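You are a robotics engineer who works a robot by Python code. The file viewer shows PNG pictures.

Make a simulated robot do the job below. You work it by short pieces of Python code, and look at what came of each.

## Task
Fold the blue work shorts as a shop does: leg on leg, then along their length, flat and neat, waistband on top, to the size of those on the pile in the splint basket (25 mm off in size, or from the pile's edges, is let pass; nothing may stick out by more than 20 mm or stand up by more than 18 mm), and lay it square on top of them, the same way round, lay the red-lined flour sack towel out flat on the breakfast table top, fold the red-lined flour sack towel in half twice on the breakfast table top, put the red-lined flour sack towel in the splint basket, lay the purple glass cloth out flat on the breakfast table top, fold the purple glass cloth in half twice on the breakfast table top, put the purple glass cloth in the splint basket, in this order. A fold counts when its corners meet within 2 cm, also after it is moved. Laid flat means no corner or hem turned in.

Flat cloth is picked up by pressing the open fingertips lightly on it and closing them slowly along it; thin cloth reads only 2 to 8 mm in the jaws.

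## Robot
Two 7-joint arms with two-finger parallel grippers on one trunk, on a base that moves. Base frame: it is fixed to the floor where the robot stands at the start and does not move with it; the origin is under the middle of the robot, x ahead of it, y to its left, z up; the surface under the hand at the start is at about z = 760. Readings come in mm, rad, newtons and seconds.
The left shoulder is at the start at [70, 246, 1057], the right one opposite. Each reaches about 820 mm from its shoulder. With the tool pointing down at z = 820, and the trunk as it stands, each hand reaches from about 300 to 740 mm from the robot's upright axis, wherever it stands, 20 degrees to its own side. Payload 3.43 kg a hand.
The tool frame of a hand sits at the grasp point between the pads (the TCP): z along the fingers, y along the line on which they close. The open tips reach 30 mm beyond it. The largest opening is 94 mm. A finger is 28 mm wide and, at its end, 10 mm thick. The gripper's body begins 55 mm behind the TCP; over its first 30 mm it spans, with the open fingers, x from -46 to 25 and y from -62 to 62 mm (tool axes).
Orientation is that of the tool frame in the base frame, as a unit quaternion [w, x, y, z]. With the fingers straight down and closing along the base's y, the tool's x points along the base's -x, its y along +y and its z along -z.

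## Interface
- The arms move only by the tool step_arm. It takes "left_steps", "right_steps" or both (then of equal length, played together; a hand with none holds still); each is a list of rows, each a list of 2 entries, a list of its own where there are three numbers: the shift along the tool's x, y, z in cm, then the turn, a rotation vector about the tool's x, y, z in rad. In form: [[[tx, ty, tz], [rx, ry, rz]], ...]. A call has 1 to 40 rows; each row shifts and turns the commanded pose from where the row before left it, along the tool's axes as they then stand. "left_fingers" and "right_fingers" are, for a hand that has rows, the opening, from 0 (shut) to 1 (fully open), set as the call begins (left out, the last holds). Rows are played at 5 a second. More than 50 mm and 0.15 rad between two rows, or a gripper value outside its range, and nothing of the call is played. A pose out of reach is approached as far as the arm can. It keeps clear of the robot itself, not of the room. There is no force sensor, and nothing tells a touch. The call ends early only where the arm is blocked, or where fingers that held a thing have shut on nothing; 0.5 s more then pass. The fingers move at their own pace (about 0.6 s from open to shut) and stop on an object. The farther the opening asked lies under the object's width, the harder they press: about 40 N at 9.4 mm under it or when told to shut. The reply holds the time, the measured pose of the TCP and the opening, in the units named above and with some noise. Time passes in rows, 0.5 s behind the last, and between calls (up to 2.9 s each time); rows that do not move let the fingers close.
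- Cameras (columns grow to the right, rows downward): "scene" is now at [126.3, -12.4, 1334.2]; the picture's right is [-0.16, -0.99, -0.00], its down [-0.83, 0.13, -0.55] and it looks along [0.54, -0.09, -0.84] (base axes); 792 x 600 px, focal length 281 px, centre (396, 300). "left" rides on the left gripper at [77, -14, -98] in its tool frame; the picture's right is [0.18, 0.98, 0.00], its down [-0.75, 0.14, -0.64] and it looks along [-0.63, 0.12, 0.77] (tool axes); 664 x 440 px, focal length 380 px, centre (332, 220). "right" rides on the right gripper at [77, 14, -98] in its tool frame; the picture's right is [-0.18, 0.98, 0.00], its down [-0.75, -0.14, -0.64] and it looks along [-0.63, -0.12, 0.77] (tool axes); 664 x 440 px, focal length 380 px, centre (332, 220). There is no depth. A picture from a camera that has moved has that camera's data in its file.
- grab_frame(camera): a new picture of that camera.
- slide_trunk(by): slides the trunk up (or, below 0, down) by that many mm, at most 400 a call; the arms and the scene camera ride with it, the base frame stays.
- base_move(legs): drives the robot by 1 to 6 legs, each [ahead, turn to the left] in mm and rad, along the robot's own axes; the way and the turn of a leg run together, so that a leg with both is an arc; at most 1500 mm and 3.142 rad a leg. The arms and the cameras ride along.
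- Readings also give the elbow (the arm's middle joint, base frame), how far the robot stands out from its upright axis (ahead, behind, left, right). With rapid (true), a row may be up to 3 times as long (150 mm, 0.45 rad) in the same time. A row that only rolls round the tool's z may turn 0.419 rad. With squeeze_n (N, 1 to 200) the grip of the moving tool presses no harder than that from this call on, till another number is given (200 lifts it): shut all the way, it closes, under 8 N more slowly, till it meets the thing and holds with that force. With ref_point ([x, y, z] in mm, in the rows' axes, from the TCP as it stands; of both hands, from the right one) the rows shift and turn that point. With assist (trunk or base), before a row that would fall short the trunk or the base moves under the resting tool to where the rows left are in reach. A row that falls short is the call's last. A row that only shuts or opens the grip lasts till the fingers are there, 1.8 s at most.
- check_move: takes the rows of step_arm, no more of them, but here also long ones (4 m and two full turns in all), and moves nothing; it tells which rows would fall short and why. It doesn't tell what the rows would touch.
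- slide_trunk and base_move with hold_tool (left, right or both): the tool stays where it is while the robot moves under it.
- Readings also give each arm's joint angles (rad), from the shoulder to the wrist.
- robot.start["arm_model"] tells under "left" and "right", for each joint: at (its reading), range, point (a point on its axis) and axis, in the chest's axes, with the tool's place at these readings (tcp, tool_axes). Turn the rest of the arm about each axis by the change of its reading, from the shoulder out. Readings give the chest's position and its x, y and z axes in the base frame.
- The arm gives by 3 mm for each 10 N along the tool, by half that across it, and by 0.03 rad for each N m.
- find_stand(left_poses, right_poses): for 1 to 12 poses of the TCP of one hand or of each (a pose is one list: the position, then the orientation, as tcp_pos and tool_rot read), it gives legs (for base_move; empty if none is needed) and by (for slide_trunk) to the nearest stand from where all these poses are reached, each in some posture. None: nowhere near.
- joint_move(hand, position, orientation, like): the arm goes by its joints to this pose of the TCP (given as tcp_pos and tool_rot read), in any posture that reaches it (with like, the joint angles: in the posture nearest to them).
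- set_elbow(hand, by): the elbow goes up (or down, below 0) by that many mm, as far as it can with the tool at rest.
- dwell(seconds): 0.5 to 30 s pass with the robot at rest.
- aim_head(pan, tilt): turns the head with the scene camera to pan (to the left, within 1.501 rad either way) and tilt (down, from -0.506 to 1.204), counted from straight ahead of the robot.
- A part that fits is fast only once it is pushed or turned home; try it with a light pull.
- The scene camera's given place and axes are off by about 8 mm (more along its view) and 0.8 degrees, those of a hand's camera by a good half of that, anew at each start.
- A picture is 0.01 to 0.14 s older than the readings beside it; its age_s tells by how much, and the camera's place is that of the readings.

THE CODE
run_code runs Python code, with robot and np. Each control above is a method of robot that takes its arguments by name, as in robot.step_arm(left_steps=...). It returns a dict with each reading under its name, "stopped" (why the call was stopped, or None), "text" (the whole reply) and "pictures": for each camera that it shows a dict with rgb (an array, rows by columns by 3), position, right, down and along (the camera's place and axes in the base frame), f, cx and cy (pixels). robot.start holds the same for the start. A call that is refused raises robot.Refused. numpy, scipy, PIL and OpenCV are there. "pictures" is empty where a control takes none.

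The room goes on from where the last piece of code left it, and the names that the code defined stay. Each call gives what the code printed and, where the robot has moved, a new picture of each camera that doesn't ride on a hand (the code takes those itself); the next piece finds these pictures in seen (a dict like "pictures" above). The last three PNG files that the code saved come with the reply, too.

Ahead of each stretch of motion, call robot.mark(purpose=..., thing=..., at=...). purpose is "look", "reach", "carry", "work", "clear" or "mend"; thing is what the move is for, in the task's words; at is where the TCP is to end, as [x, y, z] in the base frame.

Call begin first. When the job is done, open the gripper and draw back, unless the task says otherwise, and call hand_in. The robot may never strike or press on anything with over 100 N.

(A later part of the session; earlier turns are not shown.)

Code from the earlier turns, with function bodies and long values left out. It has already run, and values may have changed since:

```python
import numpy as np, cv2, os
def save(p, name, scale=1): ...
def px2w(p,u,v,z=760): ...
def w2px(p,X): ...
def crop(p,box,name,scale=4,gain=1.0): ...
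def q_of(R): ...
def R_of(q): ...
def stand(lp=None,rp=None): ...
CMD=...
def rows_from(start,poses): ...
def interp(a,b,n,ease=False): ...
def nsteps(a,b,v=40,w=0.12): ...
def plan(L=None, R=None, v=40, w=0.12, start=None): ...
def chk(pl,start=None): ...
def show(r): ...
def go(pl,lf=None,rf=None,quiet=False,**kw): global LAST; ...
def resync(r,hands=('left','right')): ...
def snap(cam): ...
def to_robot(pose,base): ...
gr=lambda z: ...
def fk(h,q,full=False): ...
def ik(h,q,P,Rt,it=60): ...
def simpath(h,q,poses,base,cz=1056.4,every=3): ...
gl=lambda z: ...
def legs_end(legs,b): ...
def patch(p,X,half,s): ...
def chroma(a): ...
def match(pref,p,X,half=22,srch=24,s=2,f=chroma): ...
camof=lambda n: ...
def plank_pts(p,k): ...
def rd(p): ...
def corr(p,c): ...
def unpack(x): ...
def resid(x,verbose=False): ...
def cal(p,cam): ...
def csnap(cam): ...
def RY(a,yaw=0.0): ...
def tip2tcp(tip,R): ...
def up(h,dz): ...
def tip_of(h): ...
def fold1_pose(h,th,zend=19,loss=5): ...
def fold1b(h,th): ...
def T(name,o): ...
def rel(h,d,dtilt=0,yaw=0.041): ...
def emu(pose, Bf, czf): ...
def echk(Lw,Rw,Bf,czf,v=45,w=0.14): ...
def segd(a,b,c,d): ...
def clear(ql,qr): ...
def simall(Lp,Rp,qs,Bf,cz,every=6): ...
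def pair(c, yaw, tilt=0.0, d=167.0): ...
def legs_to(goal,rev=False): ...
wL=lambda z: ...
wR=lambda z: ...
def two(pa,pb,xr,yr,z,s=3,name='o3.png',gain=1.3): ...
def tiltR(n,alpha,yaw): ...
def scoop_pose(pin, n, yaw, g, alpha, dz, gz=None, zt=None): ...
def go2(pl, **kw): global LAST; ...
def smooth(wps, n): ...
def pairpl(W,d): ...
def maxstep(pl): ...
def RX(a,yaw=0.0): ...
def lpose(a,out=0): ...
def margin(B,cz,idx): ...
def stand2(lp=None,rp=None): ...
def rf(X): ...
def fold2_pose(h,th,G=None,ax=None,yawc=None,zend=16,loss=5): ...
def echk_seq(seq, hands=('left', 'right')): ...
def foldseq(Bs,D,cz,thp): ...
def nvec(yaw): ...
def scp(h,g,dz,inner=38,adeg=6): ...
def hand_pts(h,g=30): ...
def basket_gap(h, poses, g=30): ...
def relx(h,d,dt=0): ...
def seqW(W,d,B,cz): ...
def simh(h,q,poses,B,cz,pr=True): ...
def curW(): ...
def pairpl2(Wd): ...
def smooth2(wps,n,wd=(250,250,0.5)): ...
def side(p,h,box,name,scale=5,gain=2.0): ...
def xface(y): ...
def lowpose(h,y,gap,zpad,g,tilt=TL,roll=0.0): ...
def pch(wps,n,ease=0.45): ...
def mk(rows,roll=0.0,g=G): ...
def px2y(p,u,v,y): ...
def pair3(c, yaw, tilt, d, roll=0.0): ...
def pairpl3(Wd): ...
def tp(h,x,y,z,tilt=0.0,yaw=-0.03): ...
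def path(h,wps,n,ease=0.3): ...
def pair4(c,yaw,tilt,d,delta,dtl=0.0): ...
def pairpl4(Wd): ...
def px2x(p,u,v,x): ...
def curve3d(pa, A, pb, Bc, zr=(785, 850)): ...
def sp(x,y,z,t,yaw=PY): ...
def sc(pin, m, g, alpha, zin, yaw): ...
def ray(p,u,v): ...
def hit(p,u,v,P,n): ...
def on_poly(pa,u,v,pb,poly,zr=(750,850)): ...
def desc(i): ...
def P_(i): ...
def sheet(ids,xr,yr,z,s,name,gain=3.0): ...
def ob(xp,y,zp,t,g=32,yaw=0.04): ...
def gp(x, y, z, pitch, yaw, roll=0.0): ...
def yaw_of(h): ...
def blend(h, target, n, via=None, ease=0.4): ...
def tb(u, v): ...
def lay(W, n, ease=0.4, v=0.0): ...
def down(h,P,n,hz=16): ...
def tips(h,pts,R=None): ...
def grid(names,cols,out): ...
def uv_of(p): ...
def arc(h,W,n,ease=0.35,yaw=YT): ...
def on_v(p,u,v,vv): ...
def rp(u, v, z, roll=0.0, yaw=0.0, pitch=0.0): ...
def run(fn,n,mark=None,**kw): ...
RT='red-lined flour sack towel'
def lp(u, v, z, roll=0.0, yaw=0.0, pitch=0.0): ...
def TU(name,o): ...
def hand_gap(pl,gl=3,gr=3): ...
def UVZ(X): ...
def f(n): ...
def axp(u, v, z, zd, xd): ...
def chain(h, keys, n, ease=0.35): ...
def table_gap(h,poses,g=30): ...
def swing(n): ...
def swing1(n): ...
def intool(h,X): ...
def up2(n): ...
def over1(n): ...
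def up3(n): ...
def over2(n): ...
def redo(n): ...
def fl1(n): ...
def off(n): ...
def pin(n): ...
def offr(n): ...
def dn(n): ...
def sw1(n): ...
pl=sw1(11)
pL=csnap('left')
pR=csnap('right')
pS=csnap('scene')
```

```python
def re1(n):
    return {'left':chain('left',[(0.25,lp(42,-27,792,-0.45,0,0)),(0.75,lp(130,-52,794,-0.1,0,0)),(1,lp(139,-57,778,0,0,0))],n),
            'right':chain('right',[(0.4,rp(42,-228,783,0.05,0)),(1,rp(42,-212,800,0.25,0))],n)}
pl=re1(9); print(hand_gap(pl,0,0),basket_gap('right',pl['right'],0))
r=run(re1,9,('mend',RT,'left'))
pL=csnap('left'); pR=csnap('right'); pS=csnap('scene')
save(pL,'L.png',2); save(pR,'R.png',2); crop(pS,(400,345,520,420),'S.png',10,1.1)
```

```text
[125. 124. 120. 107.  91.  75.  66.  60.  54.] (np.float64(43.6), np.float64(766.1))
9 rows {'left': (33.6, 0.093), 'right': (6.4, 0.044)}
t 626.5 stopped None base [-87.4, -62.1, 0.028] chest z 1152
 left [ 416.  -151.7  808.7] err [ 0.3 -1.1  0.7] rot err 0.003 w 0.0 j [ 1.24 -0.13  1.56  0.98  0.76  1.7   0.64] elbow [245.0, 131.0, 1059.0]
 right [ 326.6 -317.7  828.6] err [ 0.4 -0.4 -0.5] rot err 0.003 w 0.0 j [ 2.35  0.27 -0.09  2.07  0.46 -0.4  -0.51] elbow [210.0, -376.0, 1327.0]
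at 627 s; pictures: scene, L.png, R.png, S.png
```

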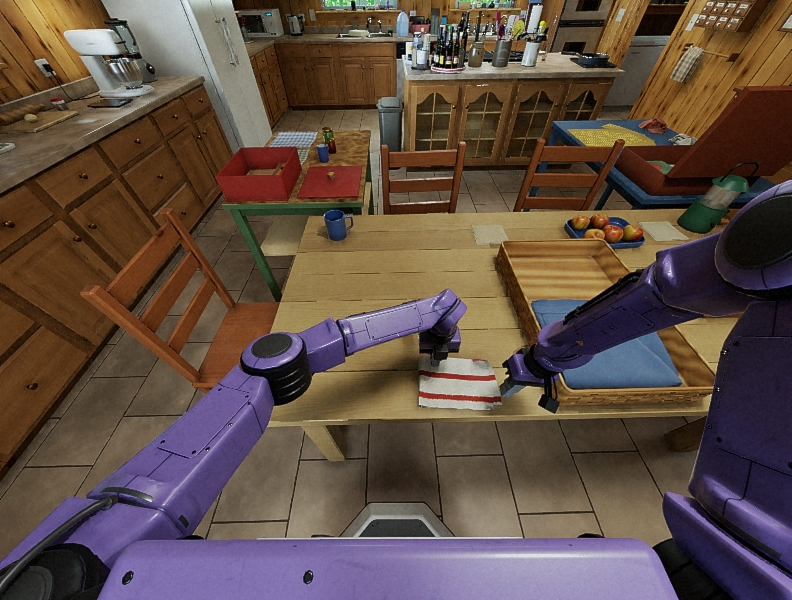

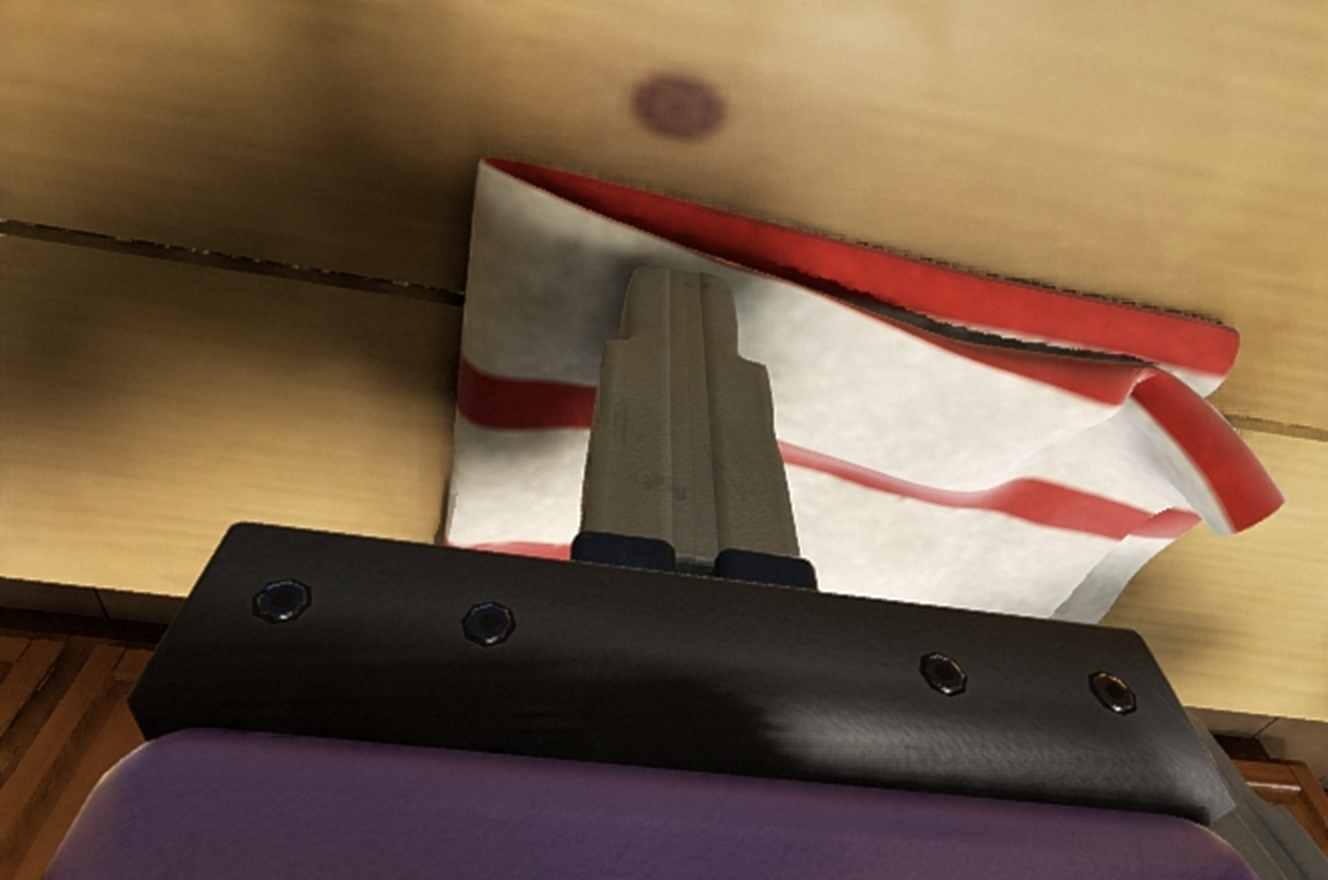

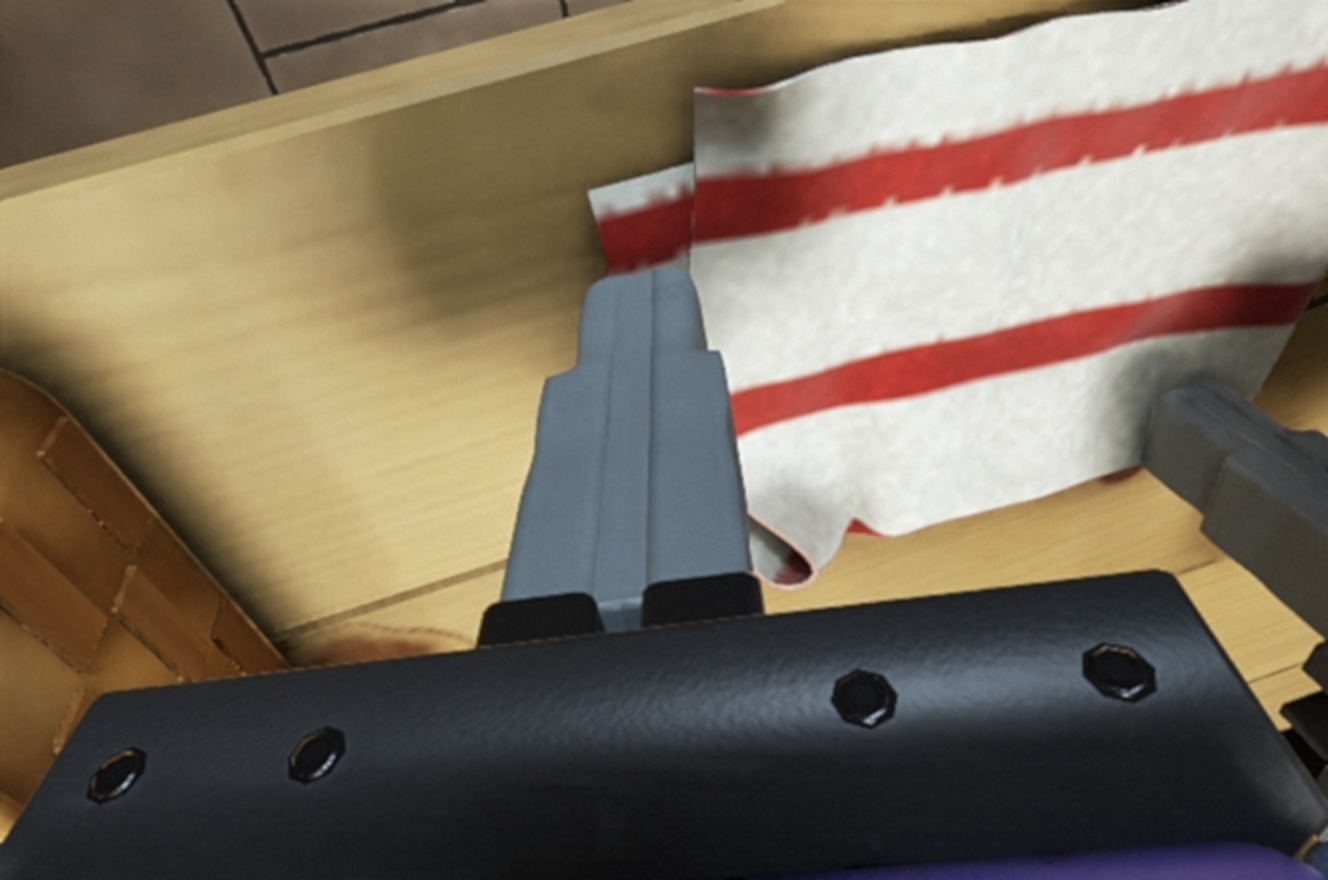

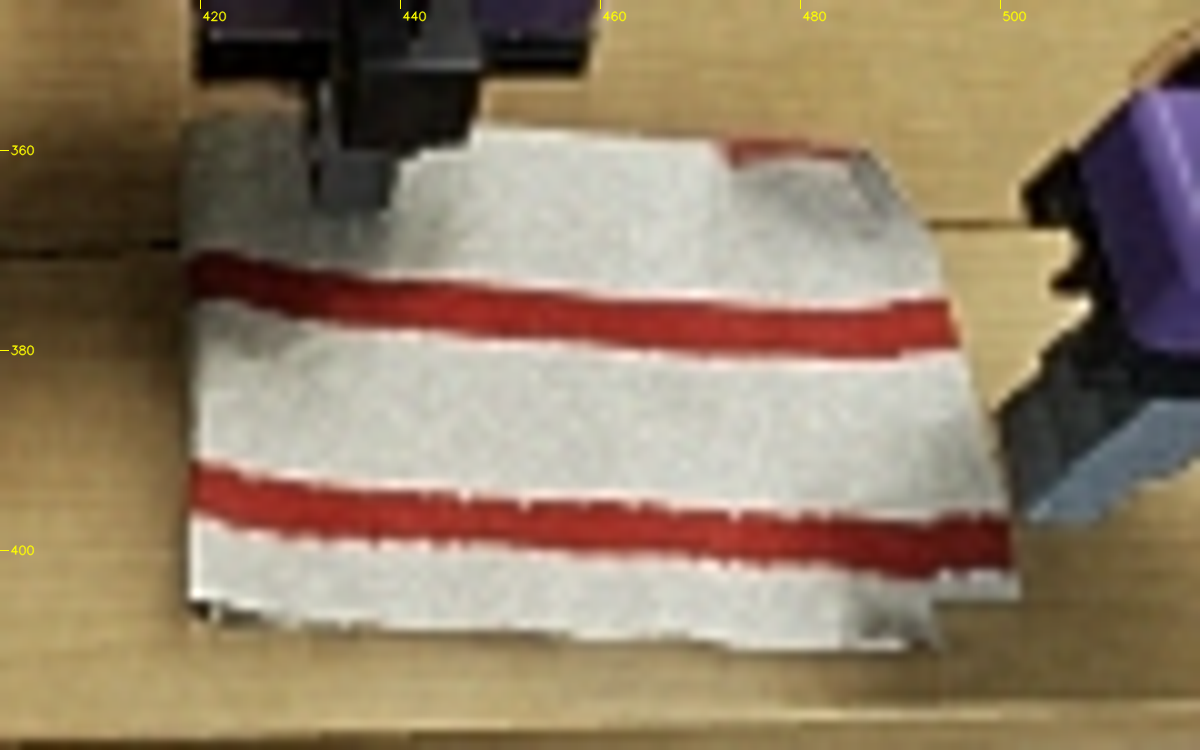

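```python
r=run(lambda n:{'left':chain('left',[(1,lp(139,-57,763.8,0,0,0))],n)},2,('mend',RT))
r=run(lambda n:{'left':chain('left',[(1,lp(139,-29,763.8,0,0,0))],n)},6,('mend',RT))
pL=csnap('left'); pR=csnap('right'); pS=csnap('scene')
save(pL,'L.png',2); save(pR,'R.png',2); crop(pS,(400,345,520,420),'S.png',10,1.1)
```

```text
2 rows {'left': (7.1, 0.0)}
t 627.5 stopped None base [-87.4, -62.1, 0.028] chest z 1152
 left [ 415.6 -151.5  794.9] err [-0.1 -0.9  1.1] rot err 0.003 w 0.0 j [ 1.21 -0.14  1.55  0.96  0.76  1.67  0.64] elbow [242.0, 128.0, 1053.0]
 right [ 326.5 -317.9  828.6] err [ 0.3 -0.6 -0.5] rot err 0.003 w 0.0 j [ 2.35  0.27 -0.09  2.07  0.46 -0.4  -0.51] elbow [210.0, -376.0, 1327.0]
6 rows {'left': (5.5, 0.0)}
t 629.2 stopped None base [-87.4, -62.1, 0.028] chest z 1152
 left [ 414.8 -124.   794.9] err [ 0.4 -1.4  1.1] rot err 0.004 w 0.0 j [ 1.22 -0.03  1.55  1.09  0.76  1.67  0.66] elbow [247.0, 159.0, 1052.0]
 right [ 326.5 -317.8  828.6] err [ 0.3 -0.5 -0.5] rot err 0.003 w 0.0 j [ 2.35  0.27 -0.09  2.07  0.46 -0.4  -0.51] elbow [210.0, -376.0, 1327.0]
at 629 s; pictures: scene, L.png, R.png, S.png
```

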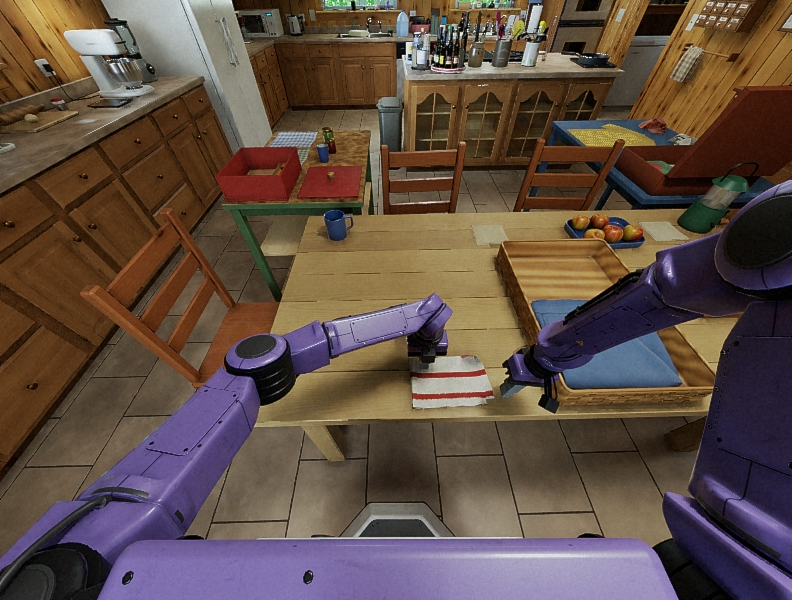

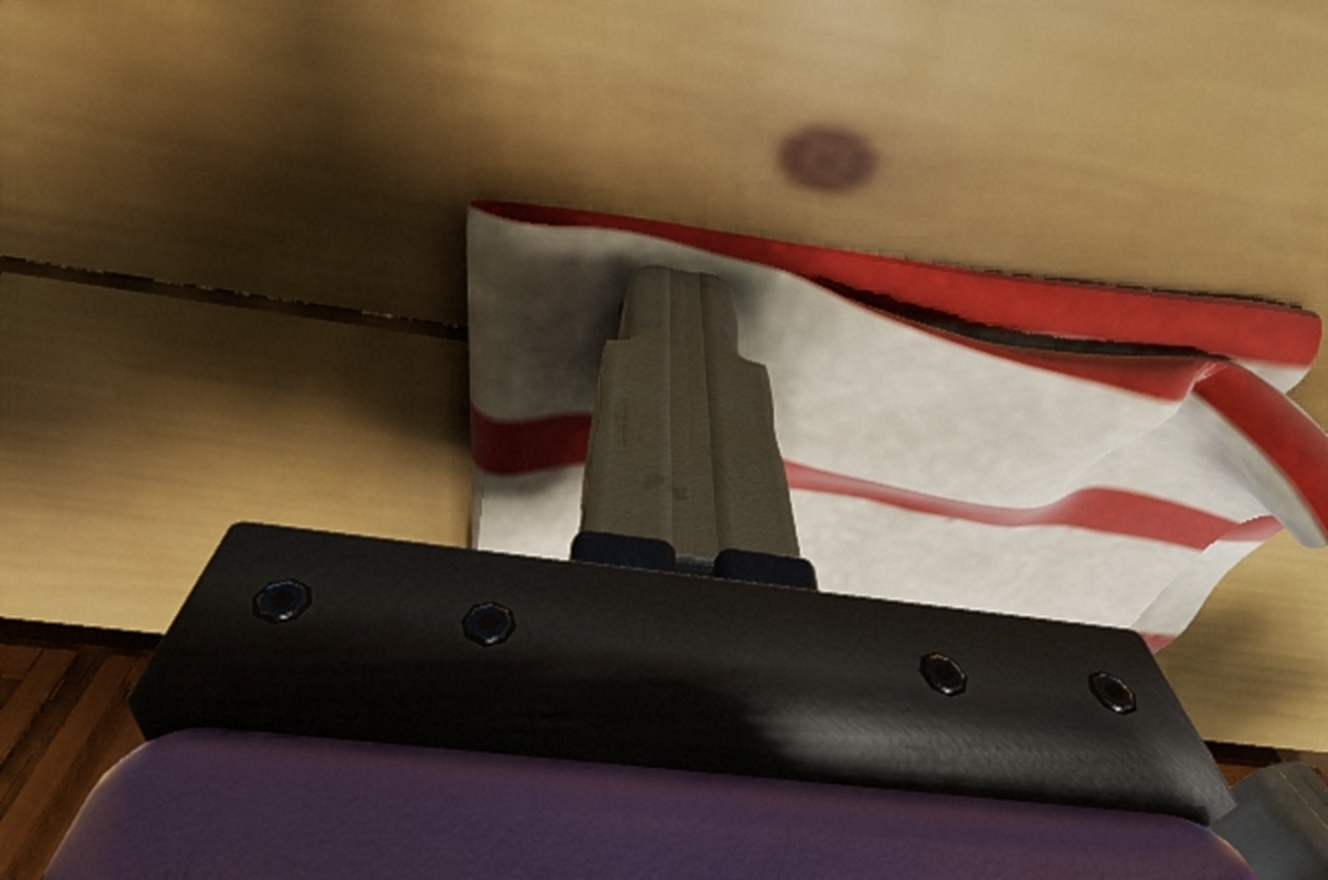

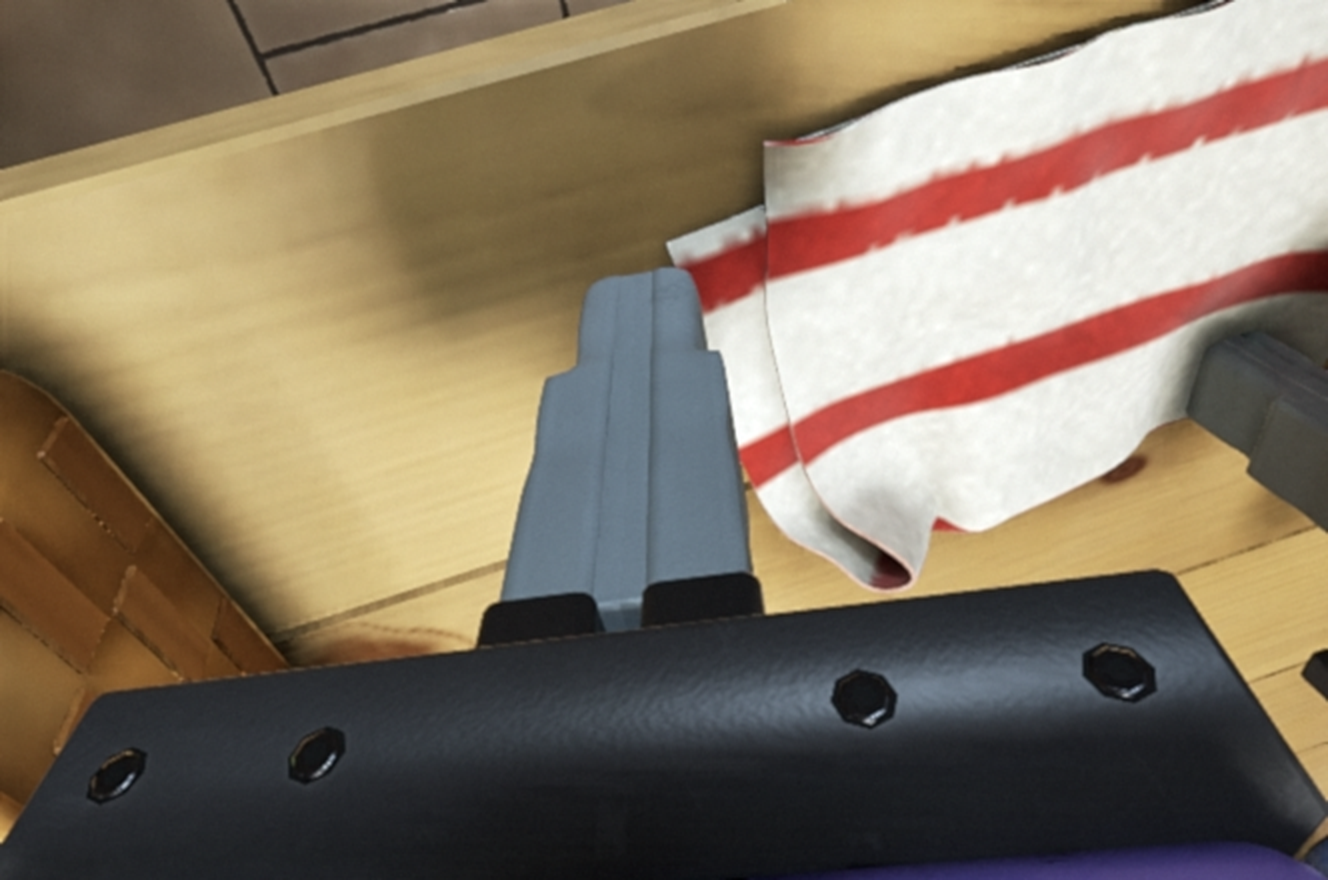

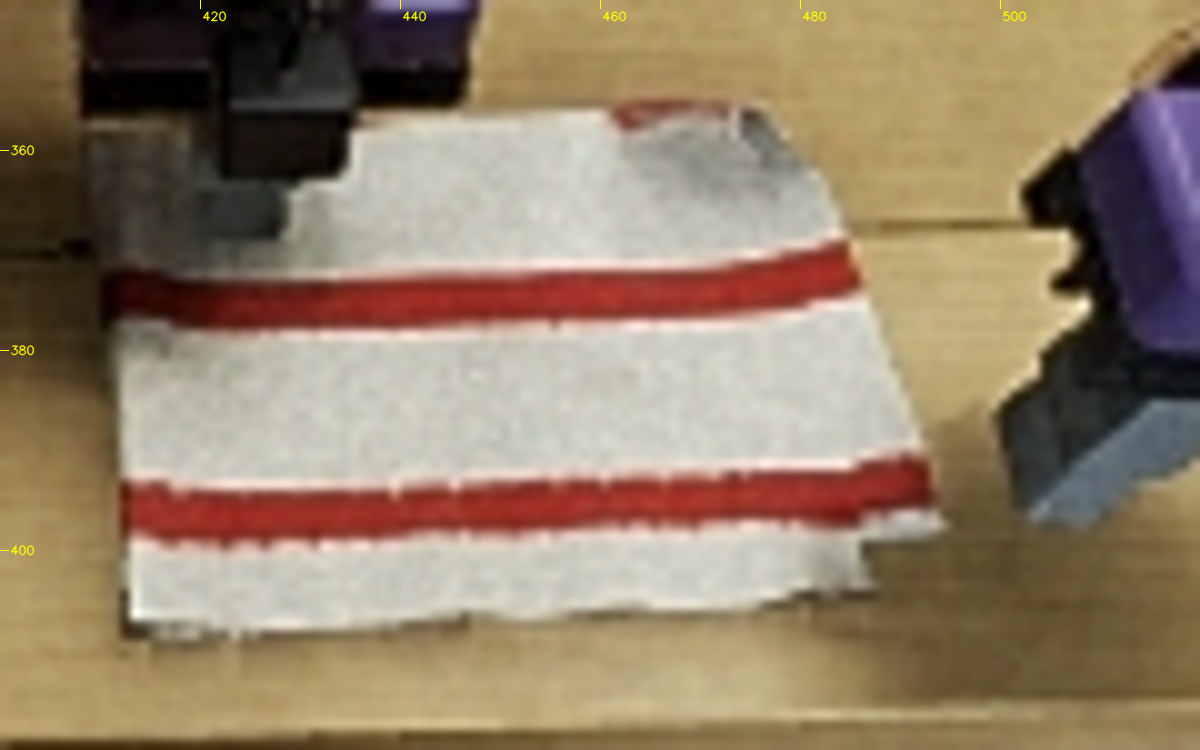

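```python
crop(pL,(420,100,664,290),'Lc.png',5,1.0)
TU('B corner',[(pR,382.5,71),(pS,487,403.7)])
TU('T corner',[(pR,333.5,121),(pS,494.5,398)])
TU('kink',[(pR,468,259),(pL,597,197)])
for px in [(240,101),(350,112),(450,128),(550,143),(640,155),(660,160)]: print('lower rib out',px,[np.round(uv_of(px2w(pL,*px,z)),1) for z in (760,763)])
for px in [(450,153),(500,167),(550,173),(600,178)]: print('gap',px,[np.round(uv_of(px2w(pL,*px,z)),1) for z in (764,768)])
for px in [(450,162),(500,176),(550,181),(600,183)]: print('upper rib bottom',px,[np.round(uv_of(px2w(pL,*px,z)),1) for z in (768,772)])
for px in [(440,357),(450,356.3),(461,356),(470,355.3),(476,355.5)]: print('scene far edge',px,[np.round(uv_of(px2w(pS,*px,z)),1) for z in (765,775)])
```

```text
B corner [  27.4 -175.4  766. ] [1.3 1.3]
T corner [  44.6 -199.5  760.2] [0.3 0.3]
kink [ 150.8 -135.4  773.8] [0.5 0.5]
lower rib out (240, 101) [array([158.1,  10.5]), array([159.5,  10. ])]
lower rib out (350, 112) [array([161.5, -30.9]), array([162.8, -30.5])]
lower rib out (450, 128) [array([162.3, -70.9]), array([163.6, -69.6])]
lower rib out (550, 143) [array([ 163.5, -113. ]), array([ 164.8, -110.8])]
lower rib out (640, 155) [array([ 165.4, -152.4]), array([ 166.6, -149.4])]
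lower rib out (660, 160) [array([ 164.8, -162.3]), array([ 166., -159.])]
gap (450, 153) [array([153.7, -73.3]), array([155.8, -71.5])]
gap (500, 167) [array([151.3, -96. ]), array([153.4, -93.5])]
gap (550, 173) [array([ 152.5, -117.7]), array([ 154.6, -114.6])]
gap (600, 178) [array([ 154.1, -139.6]), array([ 156.1, -135.8])]
upper rib bottom (450, 162) [array([151.9, -73.1]), array([154.1, -71.2])]
upper rib bottom (500, 176) [array([149.5, -95.5]), array([151.7, -92.9])]
upper rib bottom (550, 181) [array([ 151. , -116.7]), array([ 153.2, -113.5])]
upper rib bottom (600, 183) [array([ 153.9, -137.4]), array([ 156. , -133.5])]
scene far edge (440, 357) [array([161.7, -75.8]), array([156., -74.])]
scene far edge (450, 356.3) [array([ 163.3, -103.8]), array([ 157.5, -101.7])]
scene far edge (461, 356) [array([ 163.5, -134.5]), array([ 157.8, -131.9])]
scene far edge (470, 355.3) [array([ 165.2, -159.9]), array([ 159.4, -156.9])]
scene far edge (476, 355.5) [array([ 164.2, -176.5]), array([ 158.4, -173.3])]
at 629 s; pictures: Lc.png
```

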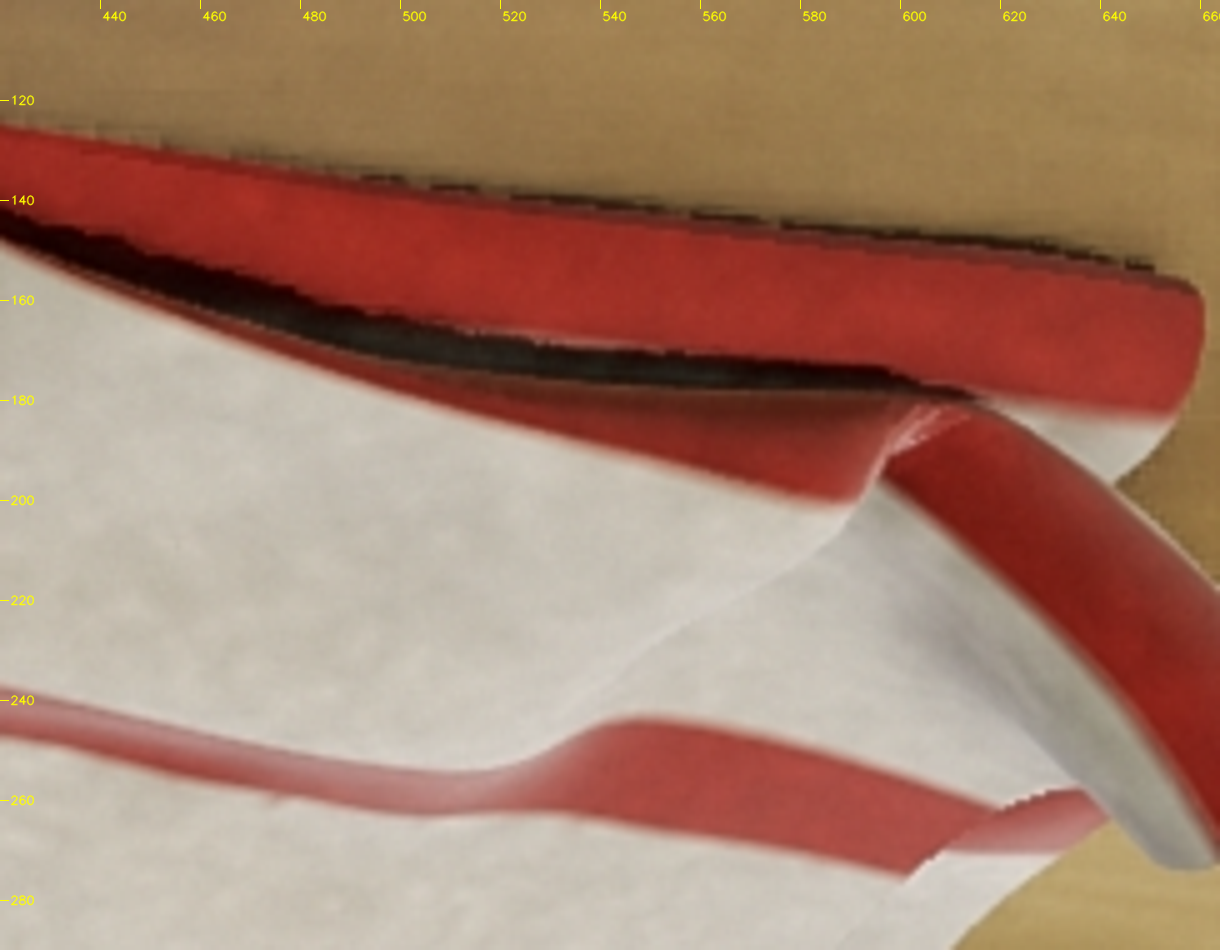

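```python
def kn(p): return p
r=run(lambda n:{'left':chain('left',[(0.3,lp(139,-29,761.2,0,0,0)),(1,lp(139,-15,761.2,0,0,0))],n)},6,('mend',RT))
pL=csnap('left'); pR=csnap('right'); pS=csnap('scene')
save(pL,'L.png',2); save(pR,'R.png',2); crop(pS,(390,345,510,420),'S.png',10,1.1)
```

```text
6 rows {'left': (4.7, 0.0)}
t 630.7 stopped None base [-87.4, -62.1, 0.028] chest z 1152
 left [ 414.2 -111.1  794. ] err [ 0.4 -2.4  2.8] rot err 0.005 w 0.0 j [1.22 0.02 1.55 1.14 0.76 1.67 0.67] elbow [248.0, 174.0, 1051.0]
 right [ 326.  -317.2  828.6] err [-0.2  0.1 -0.5] rot err 0.003 w 0.0 j [ 2.35  0.27 -0.09  2.07  0.46 -0.39 -0.51] elbow [210.0, -376.0, 1327.0]
at 631 s; pictures: scene, L.png, R.png, S.png
```

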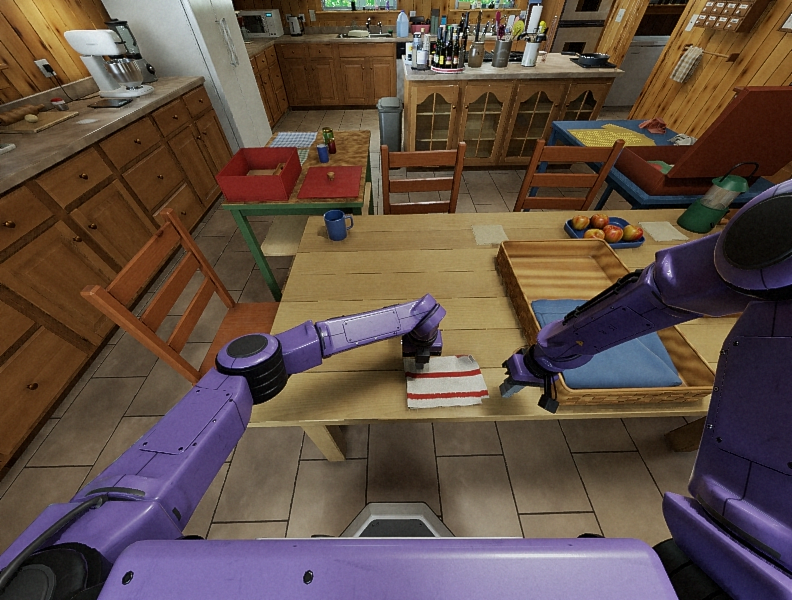

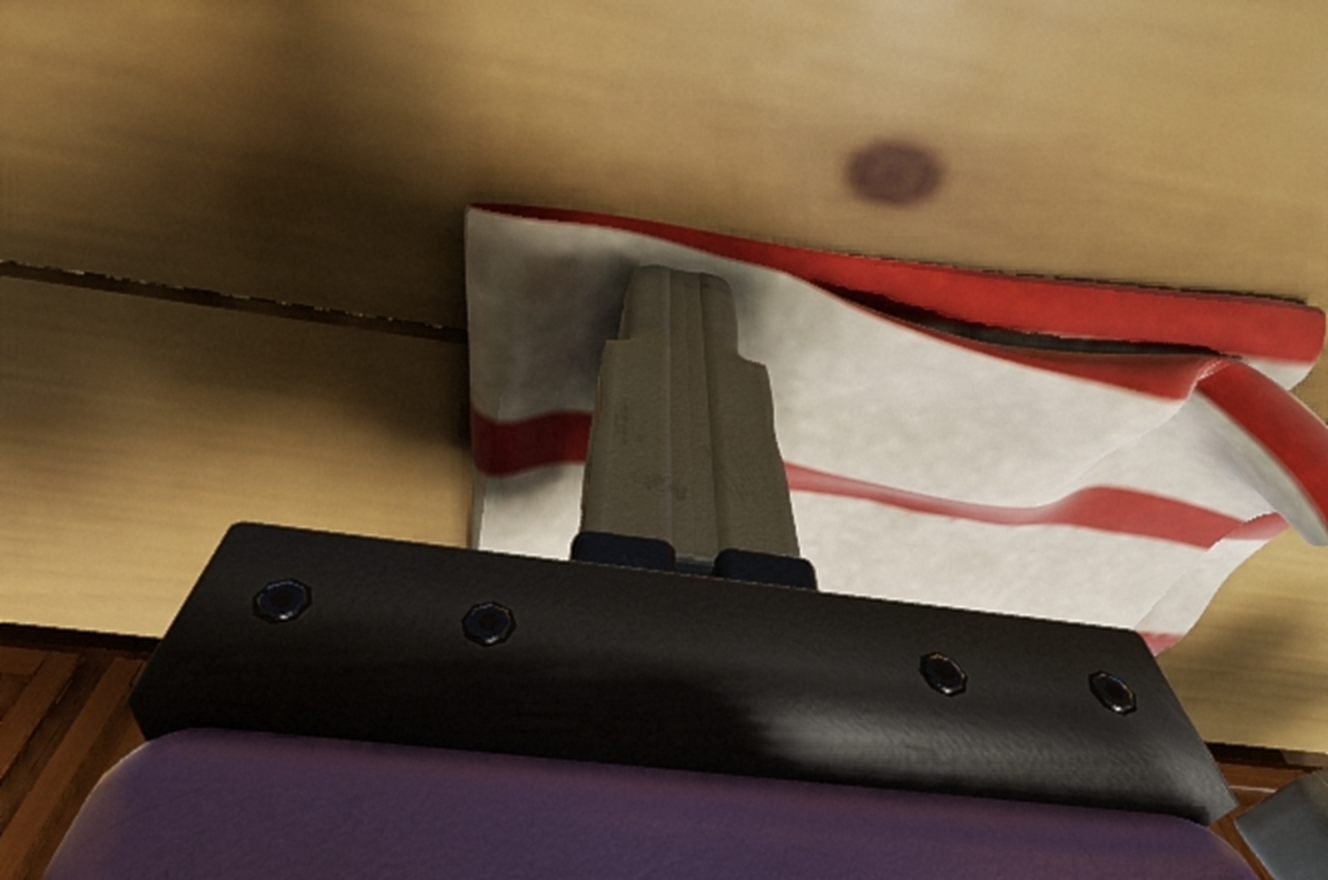

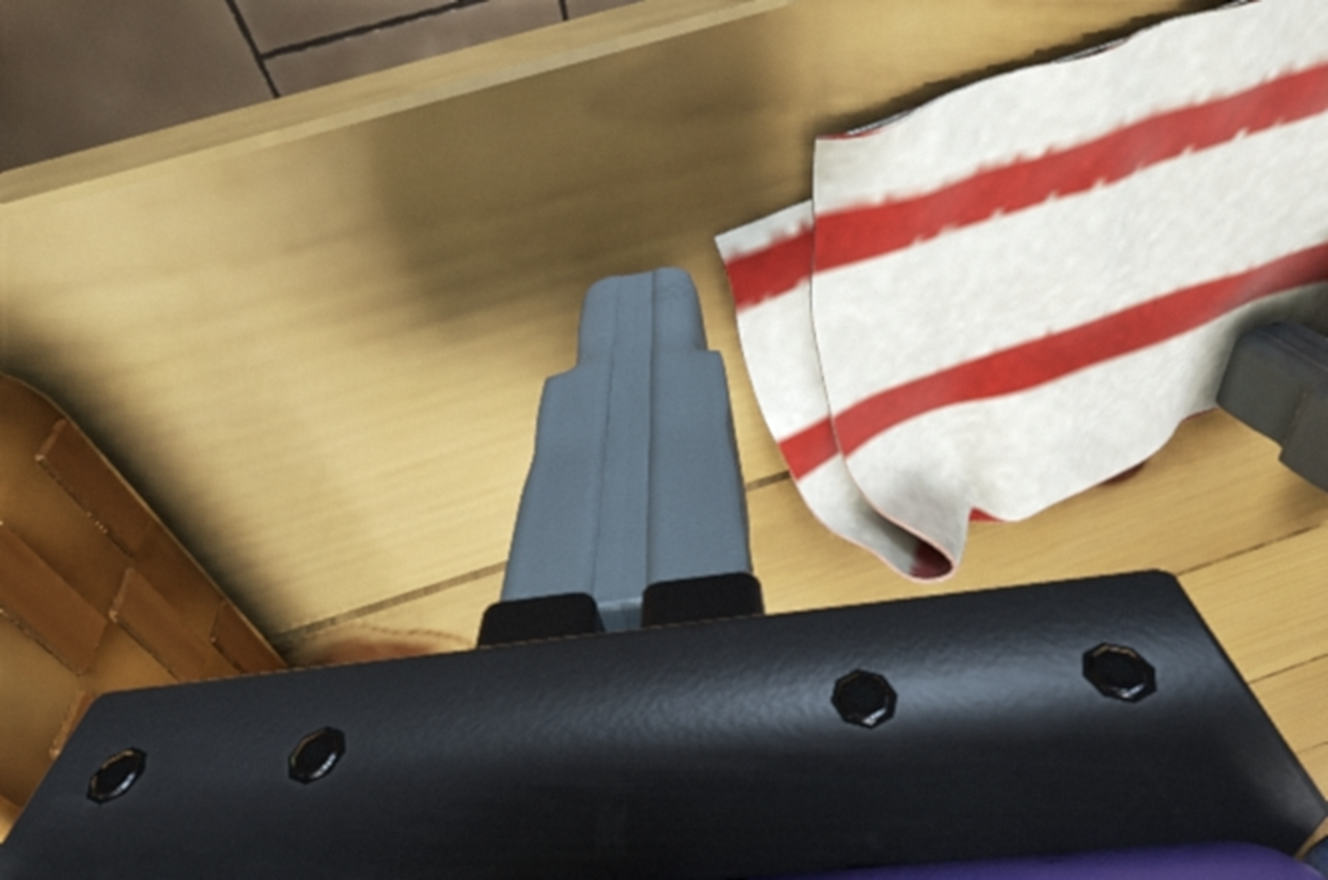

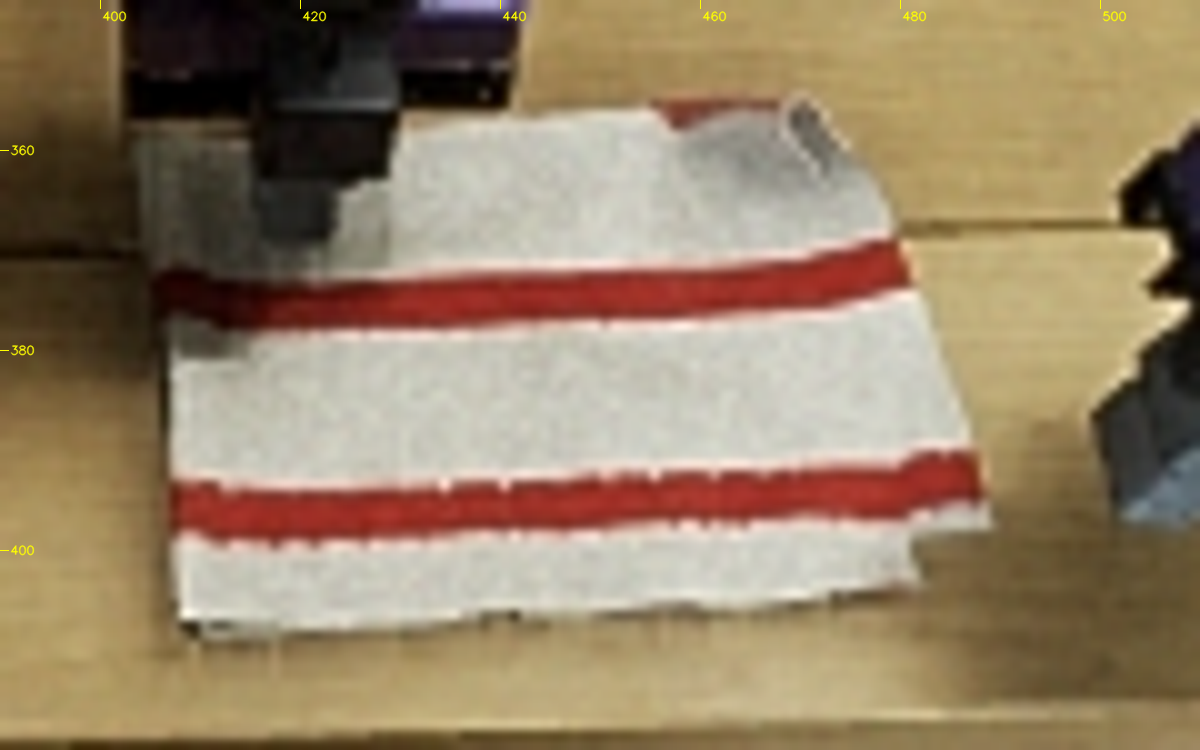

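```python
def pin2(n): return {'right':chain('right',[(0.55,rp(165,-178,815,0.33,0.03)),(0.8,rp(178,-136,790,0.35,0.04)),(1,rp(174,-129,772,0.35,0.04))],n)}
pl=pin2(10); pl['left']=[CMD['left']]*10; print(hand_gap(pl,0,0),basket_gap('right',pl['right'],0))
r=run(pin2,10,('mend',RT))
pL=csnap('left'); pR=csnap('right'); pS=csnap('scene')
save(pL,'L.png',2); save(pR,'R.png',2); crop(pS,(390,335,510,420),'S.png',10,1.1)
```

```text
[97. 96. 91. 85. 76. 61. 38. 31. 25. 23.] (np.float64(48.5), np.float64(769.1))
10 rows {'right': (27.6, 0.018)}
t 633.2 stopped None base [-87.4, -62.1, 0.028] chest z 1152
 left [ 414.2 -110.8  794. ] err [ 0.4 -2.1  2.8] rot err 0.005 w 0.0 j [1.22 0.02 1.54 1.14 0.76 1.67 0.67] elbow [248.0, 174.0, 1051.0]
 right [ 454.5 -231.1  799.7] err [ 0.1  0.1 -0.5] rot err 0.004 w 0.0 j [ 2.02  0.12  0.1   1.49  0.54 -0.68 -0.26] elbow [262.0, -328.0, 1250.0]
at 633 s; pictures: scene, L.png, R.png, S.png
```

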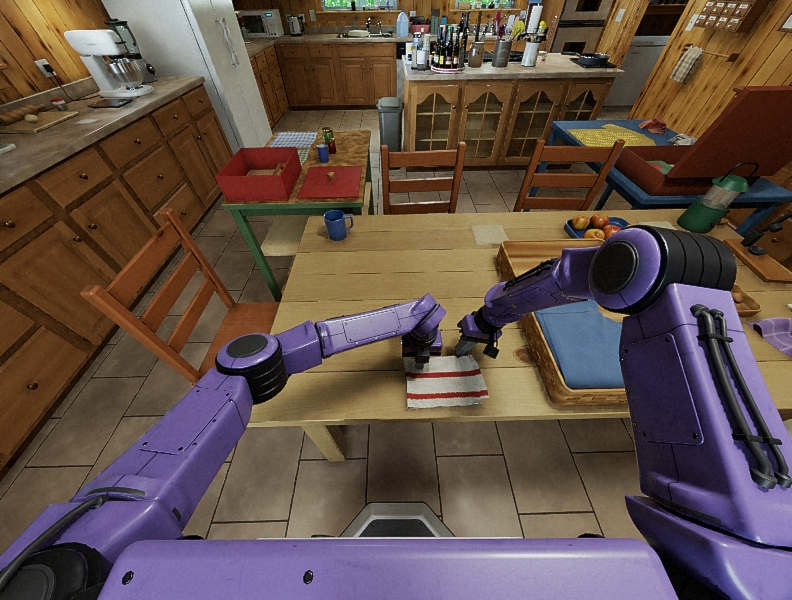

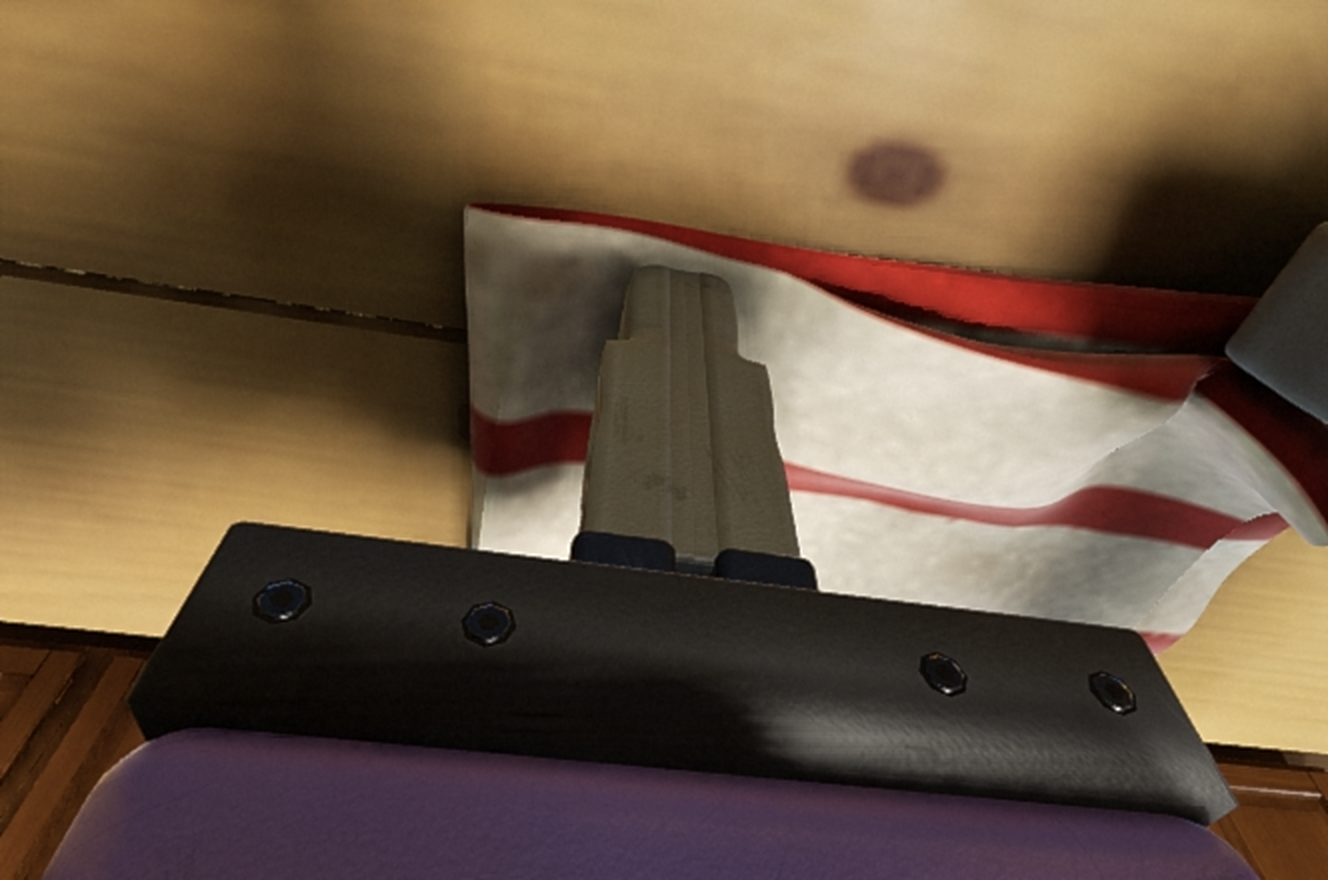

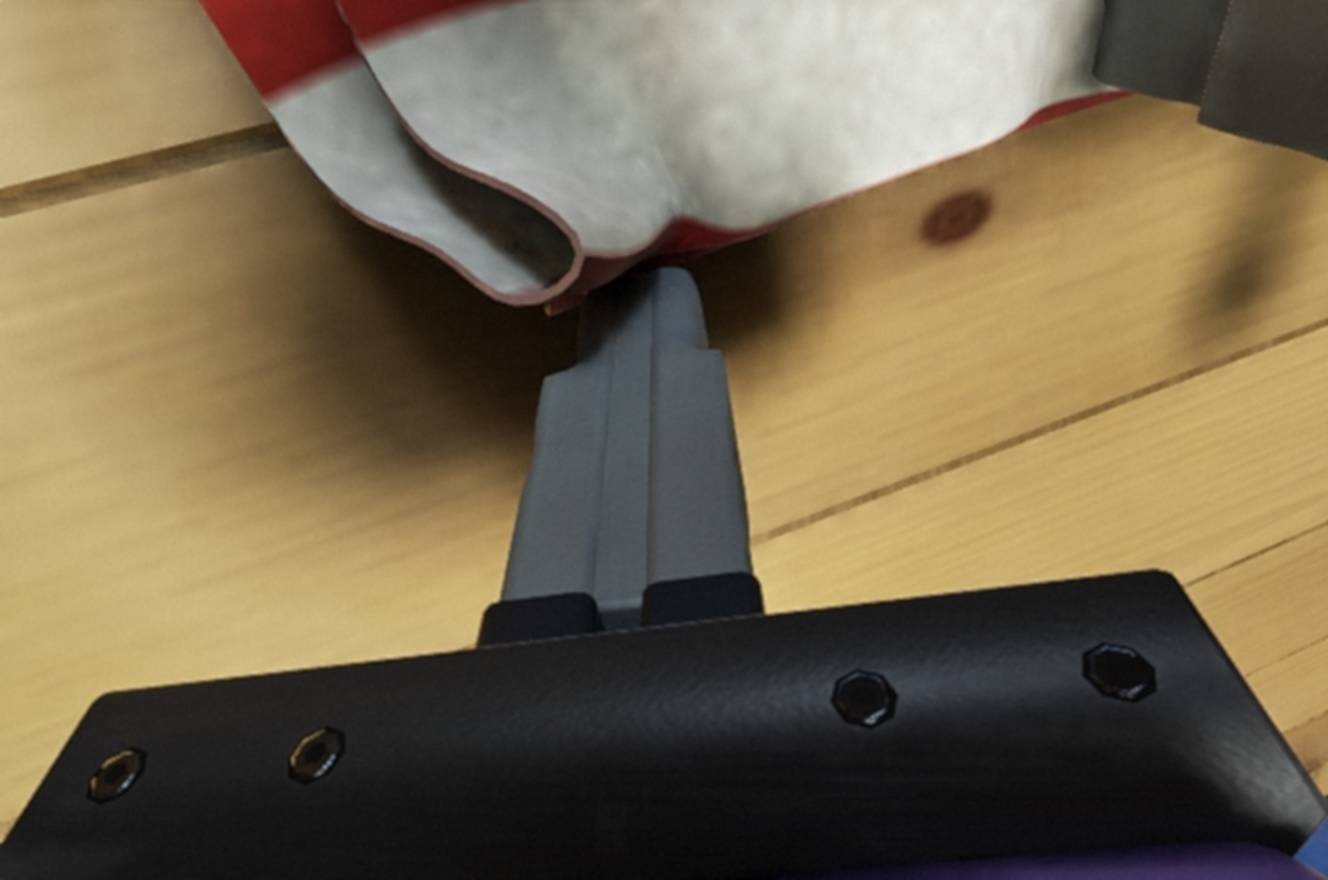

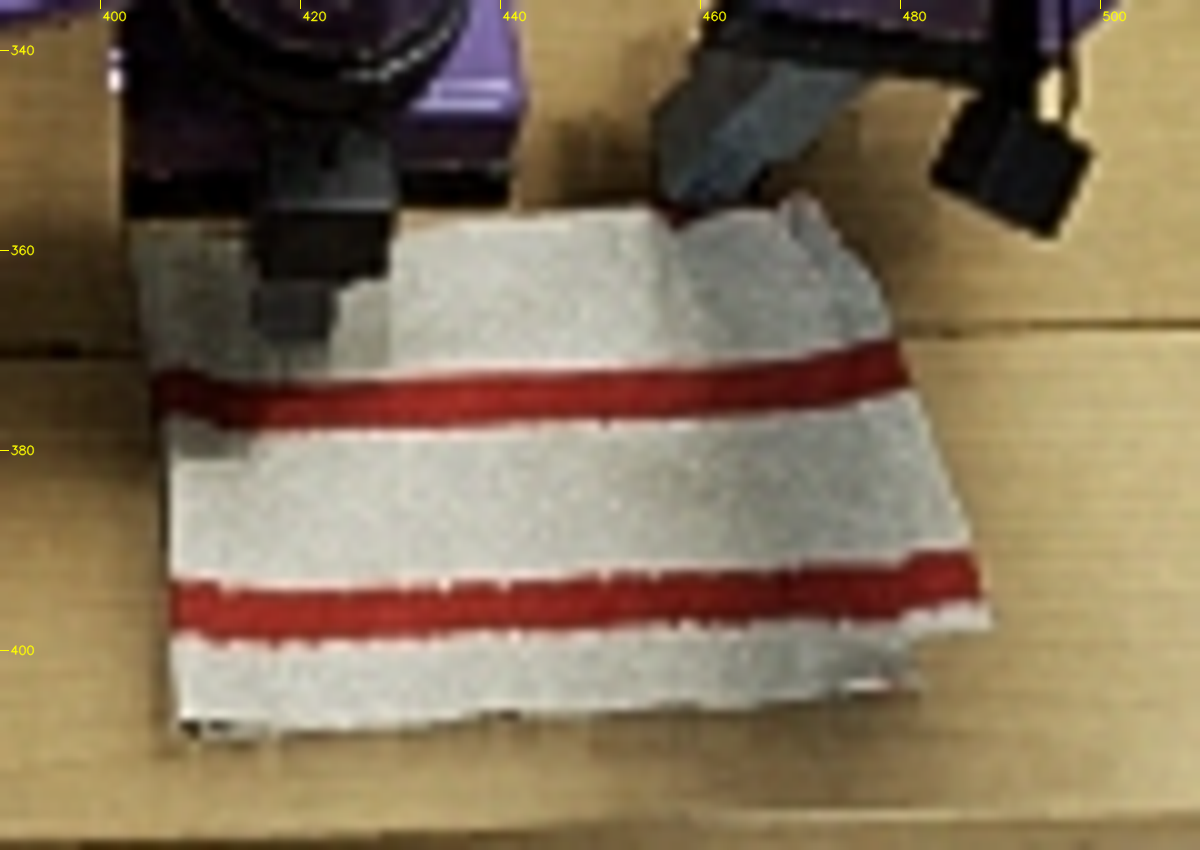

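```python
def dr(n): return {'right':chain('right',[(0.3,rp(173.5,-129,761.6,0.35,0.04)),(1,rp(173.5,-129,761.6,0.35,0.04))],n),
                   'left':chain('left',[(0.4,lp(139,-15,762.0,0,0,0)),(1,lp(138.2,-1,762.0,0,0,0))],n)}
r=run(dr,8,('mend',RT))
pL=csnap('left'); pR=csnap('right'); pS=csnap('scene')
save(pL,'L.png',2); save(pR,'R.png',2); crop(pS,(390,335,510,420),'S.png',10,1.1)
```

```text
8 rows {'right': (4.7, 0.0), 'left': (3.9, 0.0)}
t 635.2 stopped None base [-87.4, -62.1, 0.028] chest z 1152
 left [411.8 -96.  794.7] err [-0.6 -1.3  2.7] rot err 0.005 w 0.0 j [1.22 0.08 1.54 1.2  0.75 1.67 0.68] elbow [248.0, 190.0, 1051.0]
 right [ 453.2 -231.2  793. ] err [-0.7  0.1  3.2] rot err 0.004 w 0.0 j [ 2.    0.13  0.11  1.48  0.54 -0.67 -0.27] elbow [264.0, -329.0, 1244.0]
at 635 s; pictures: scene, L.png, R.png, S.png
```

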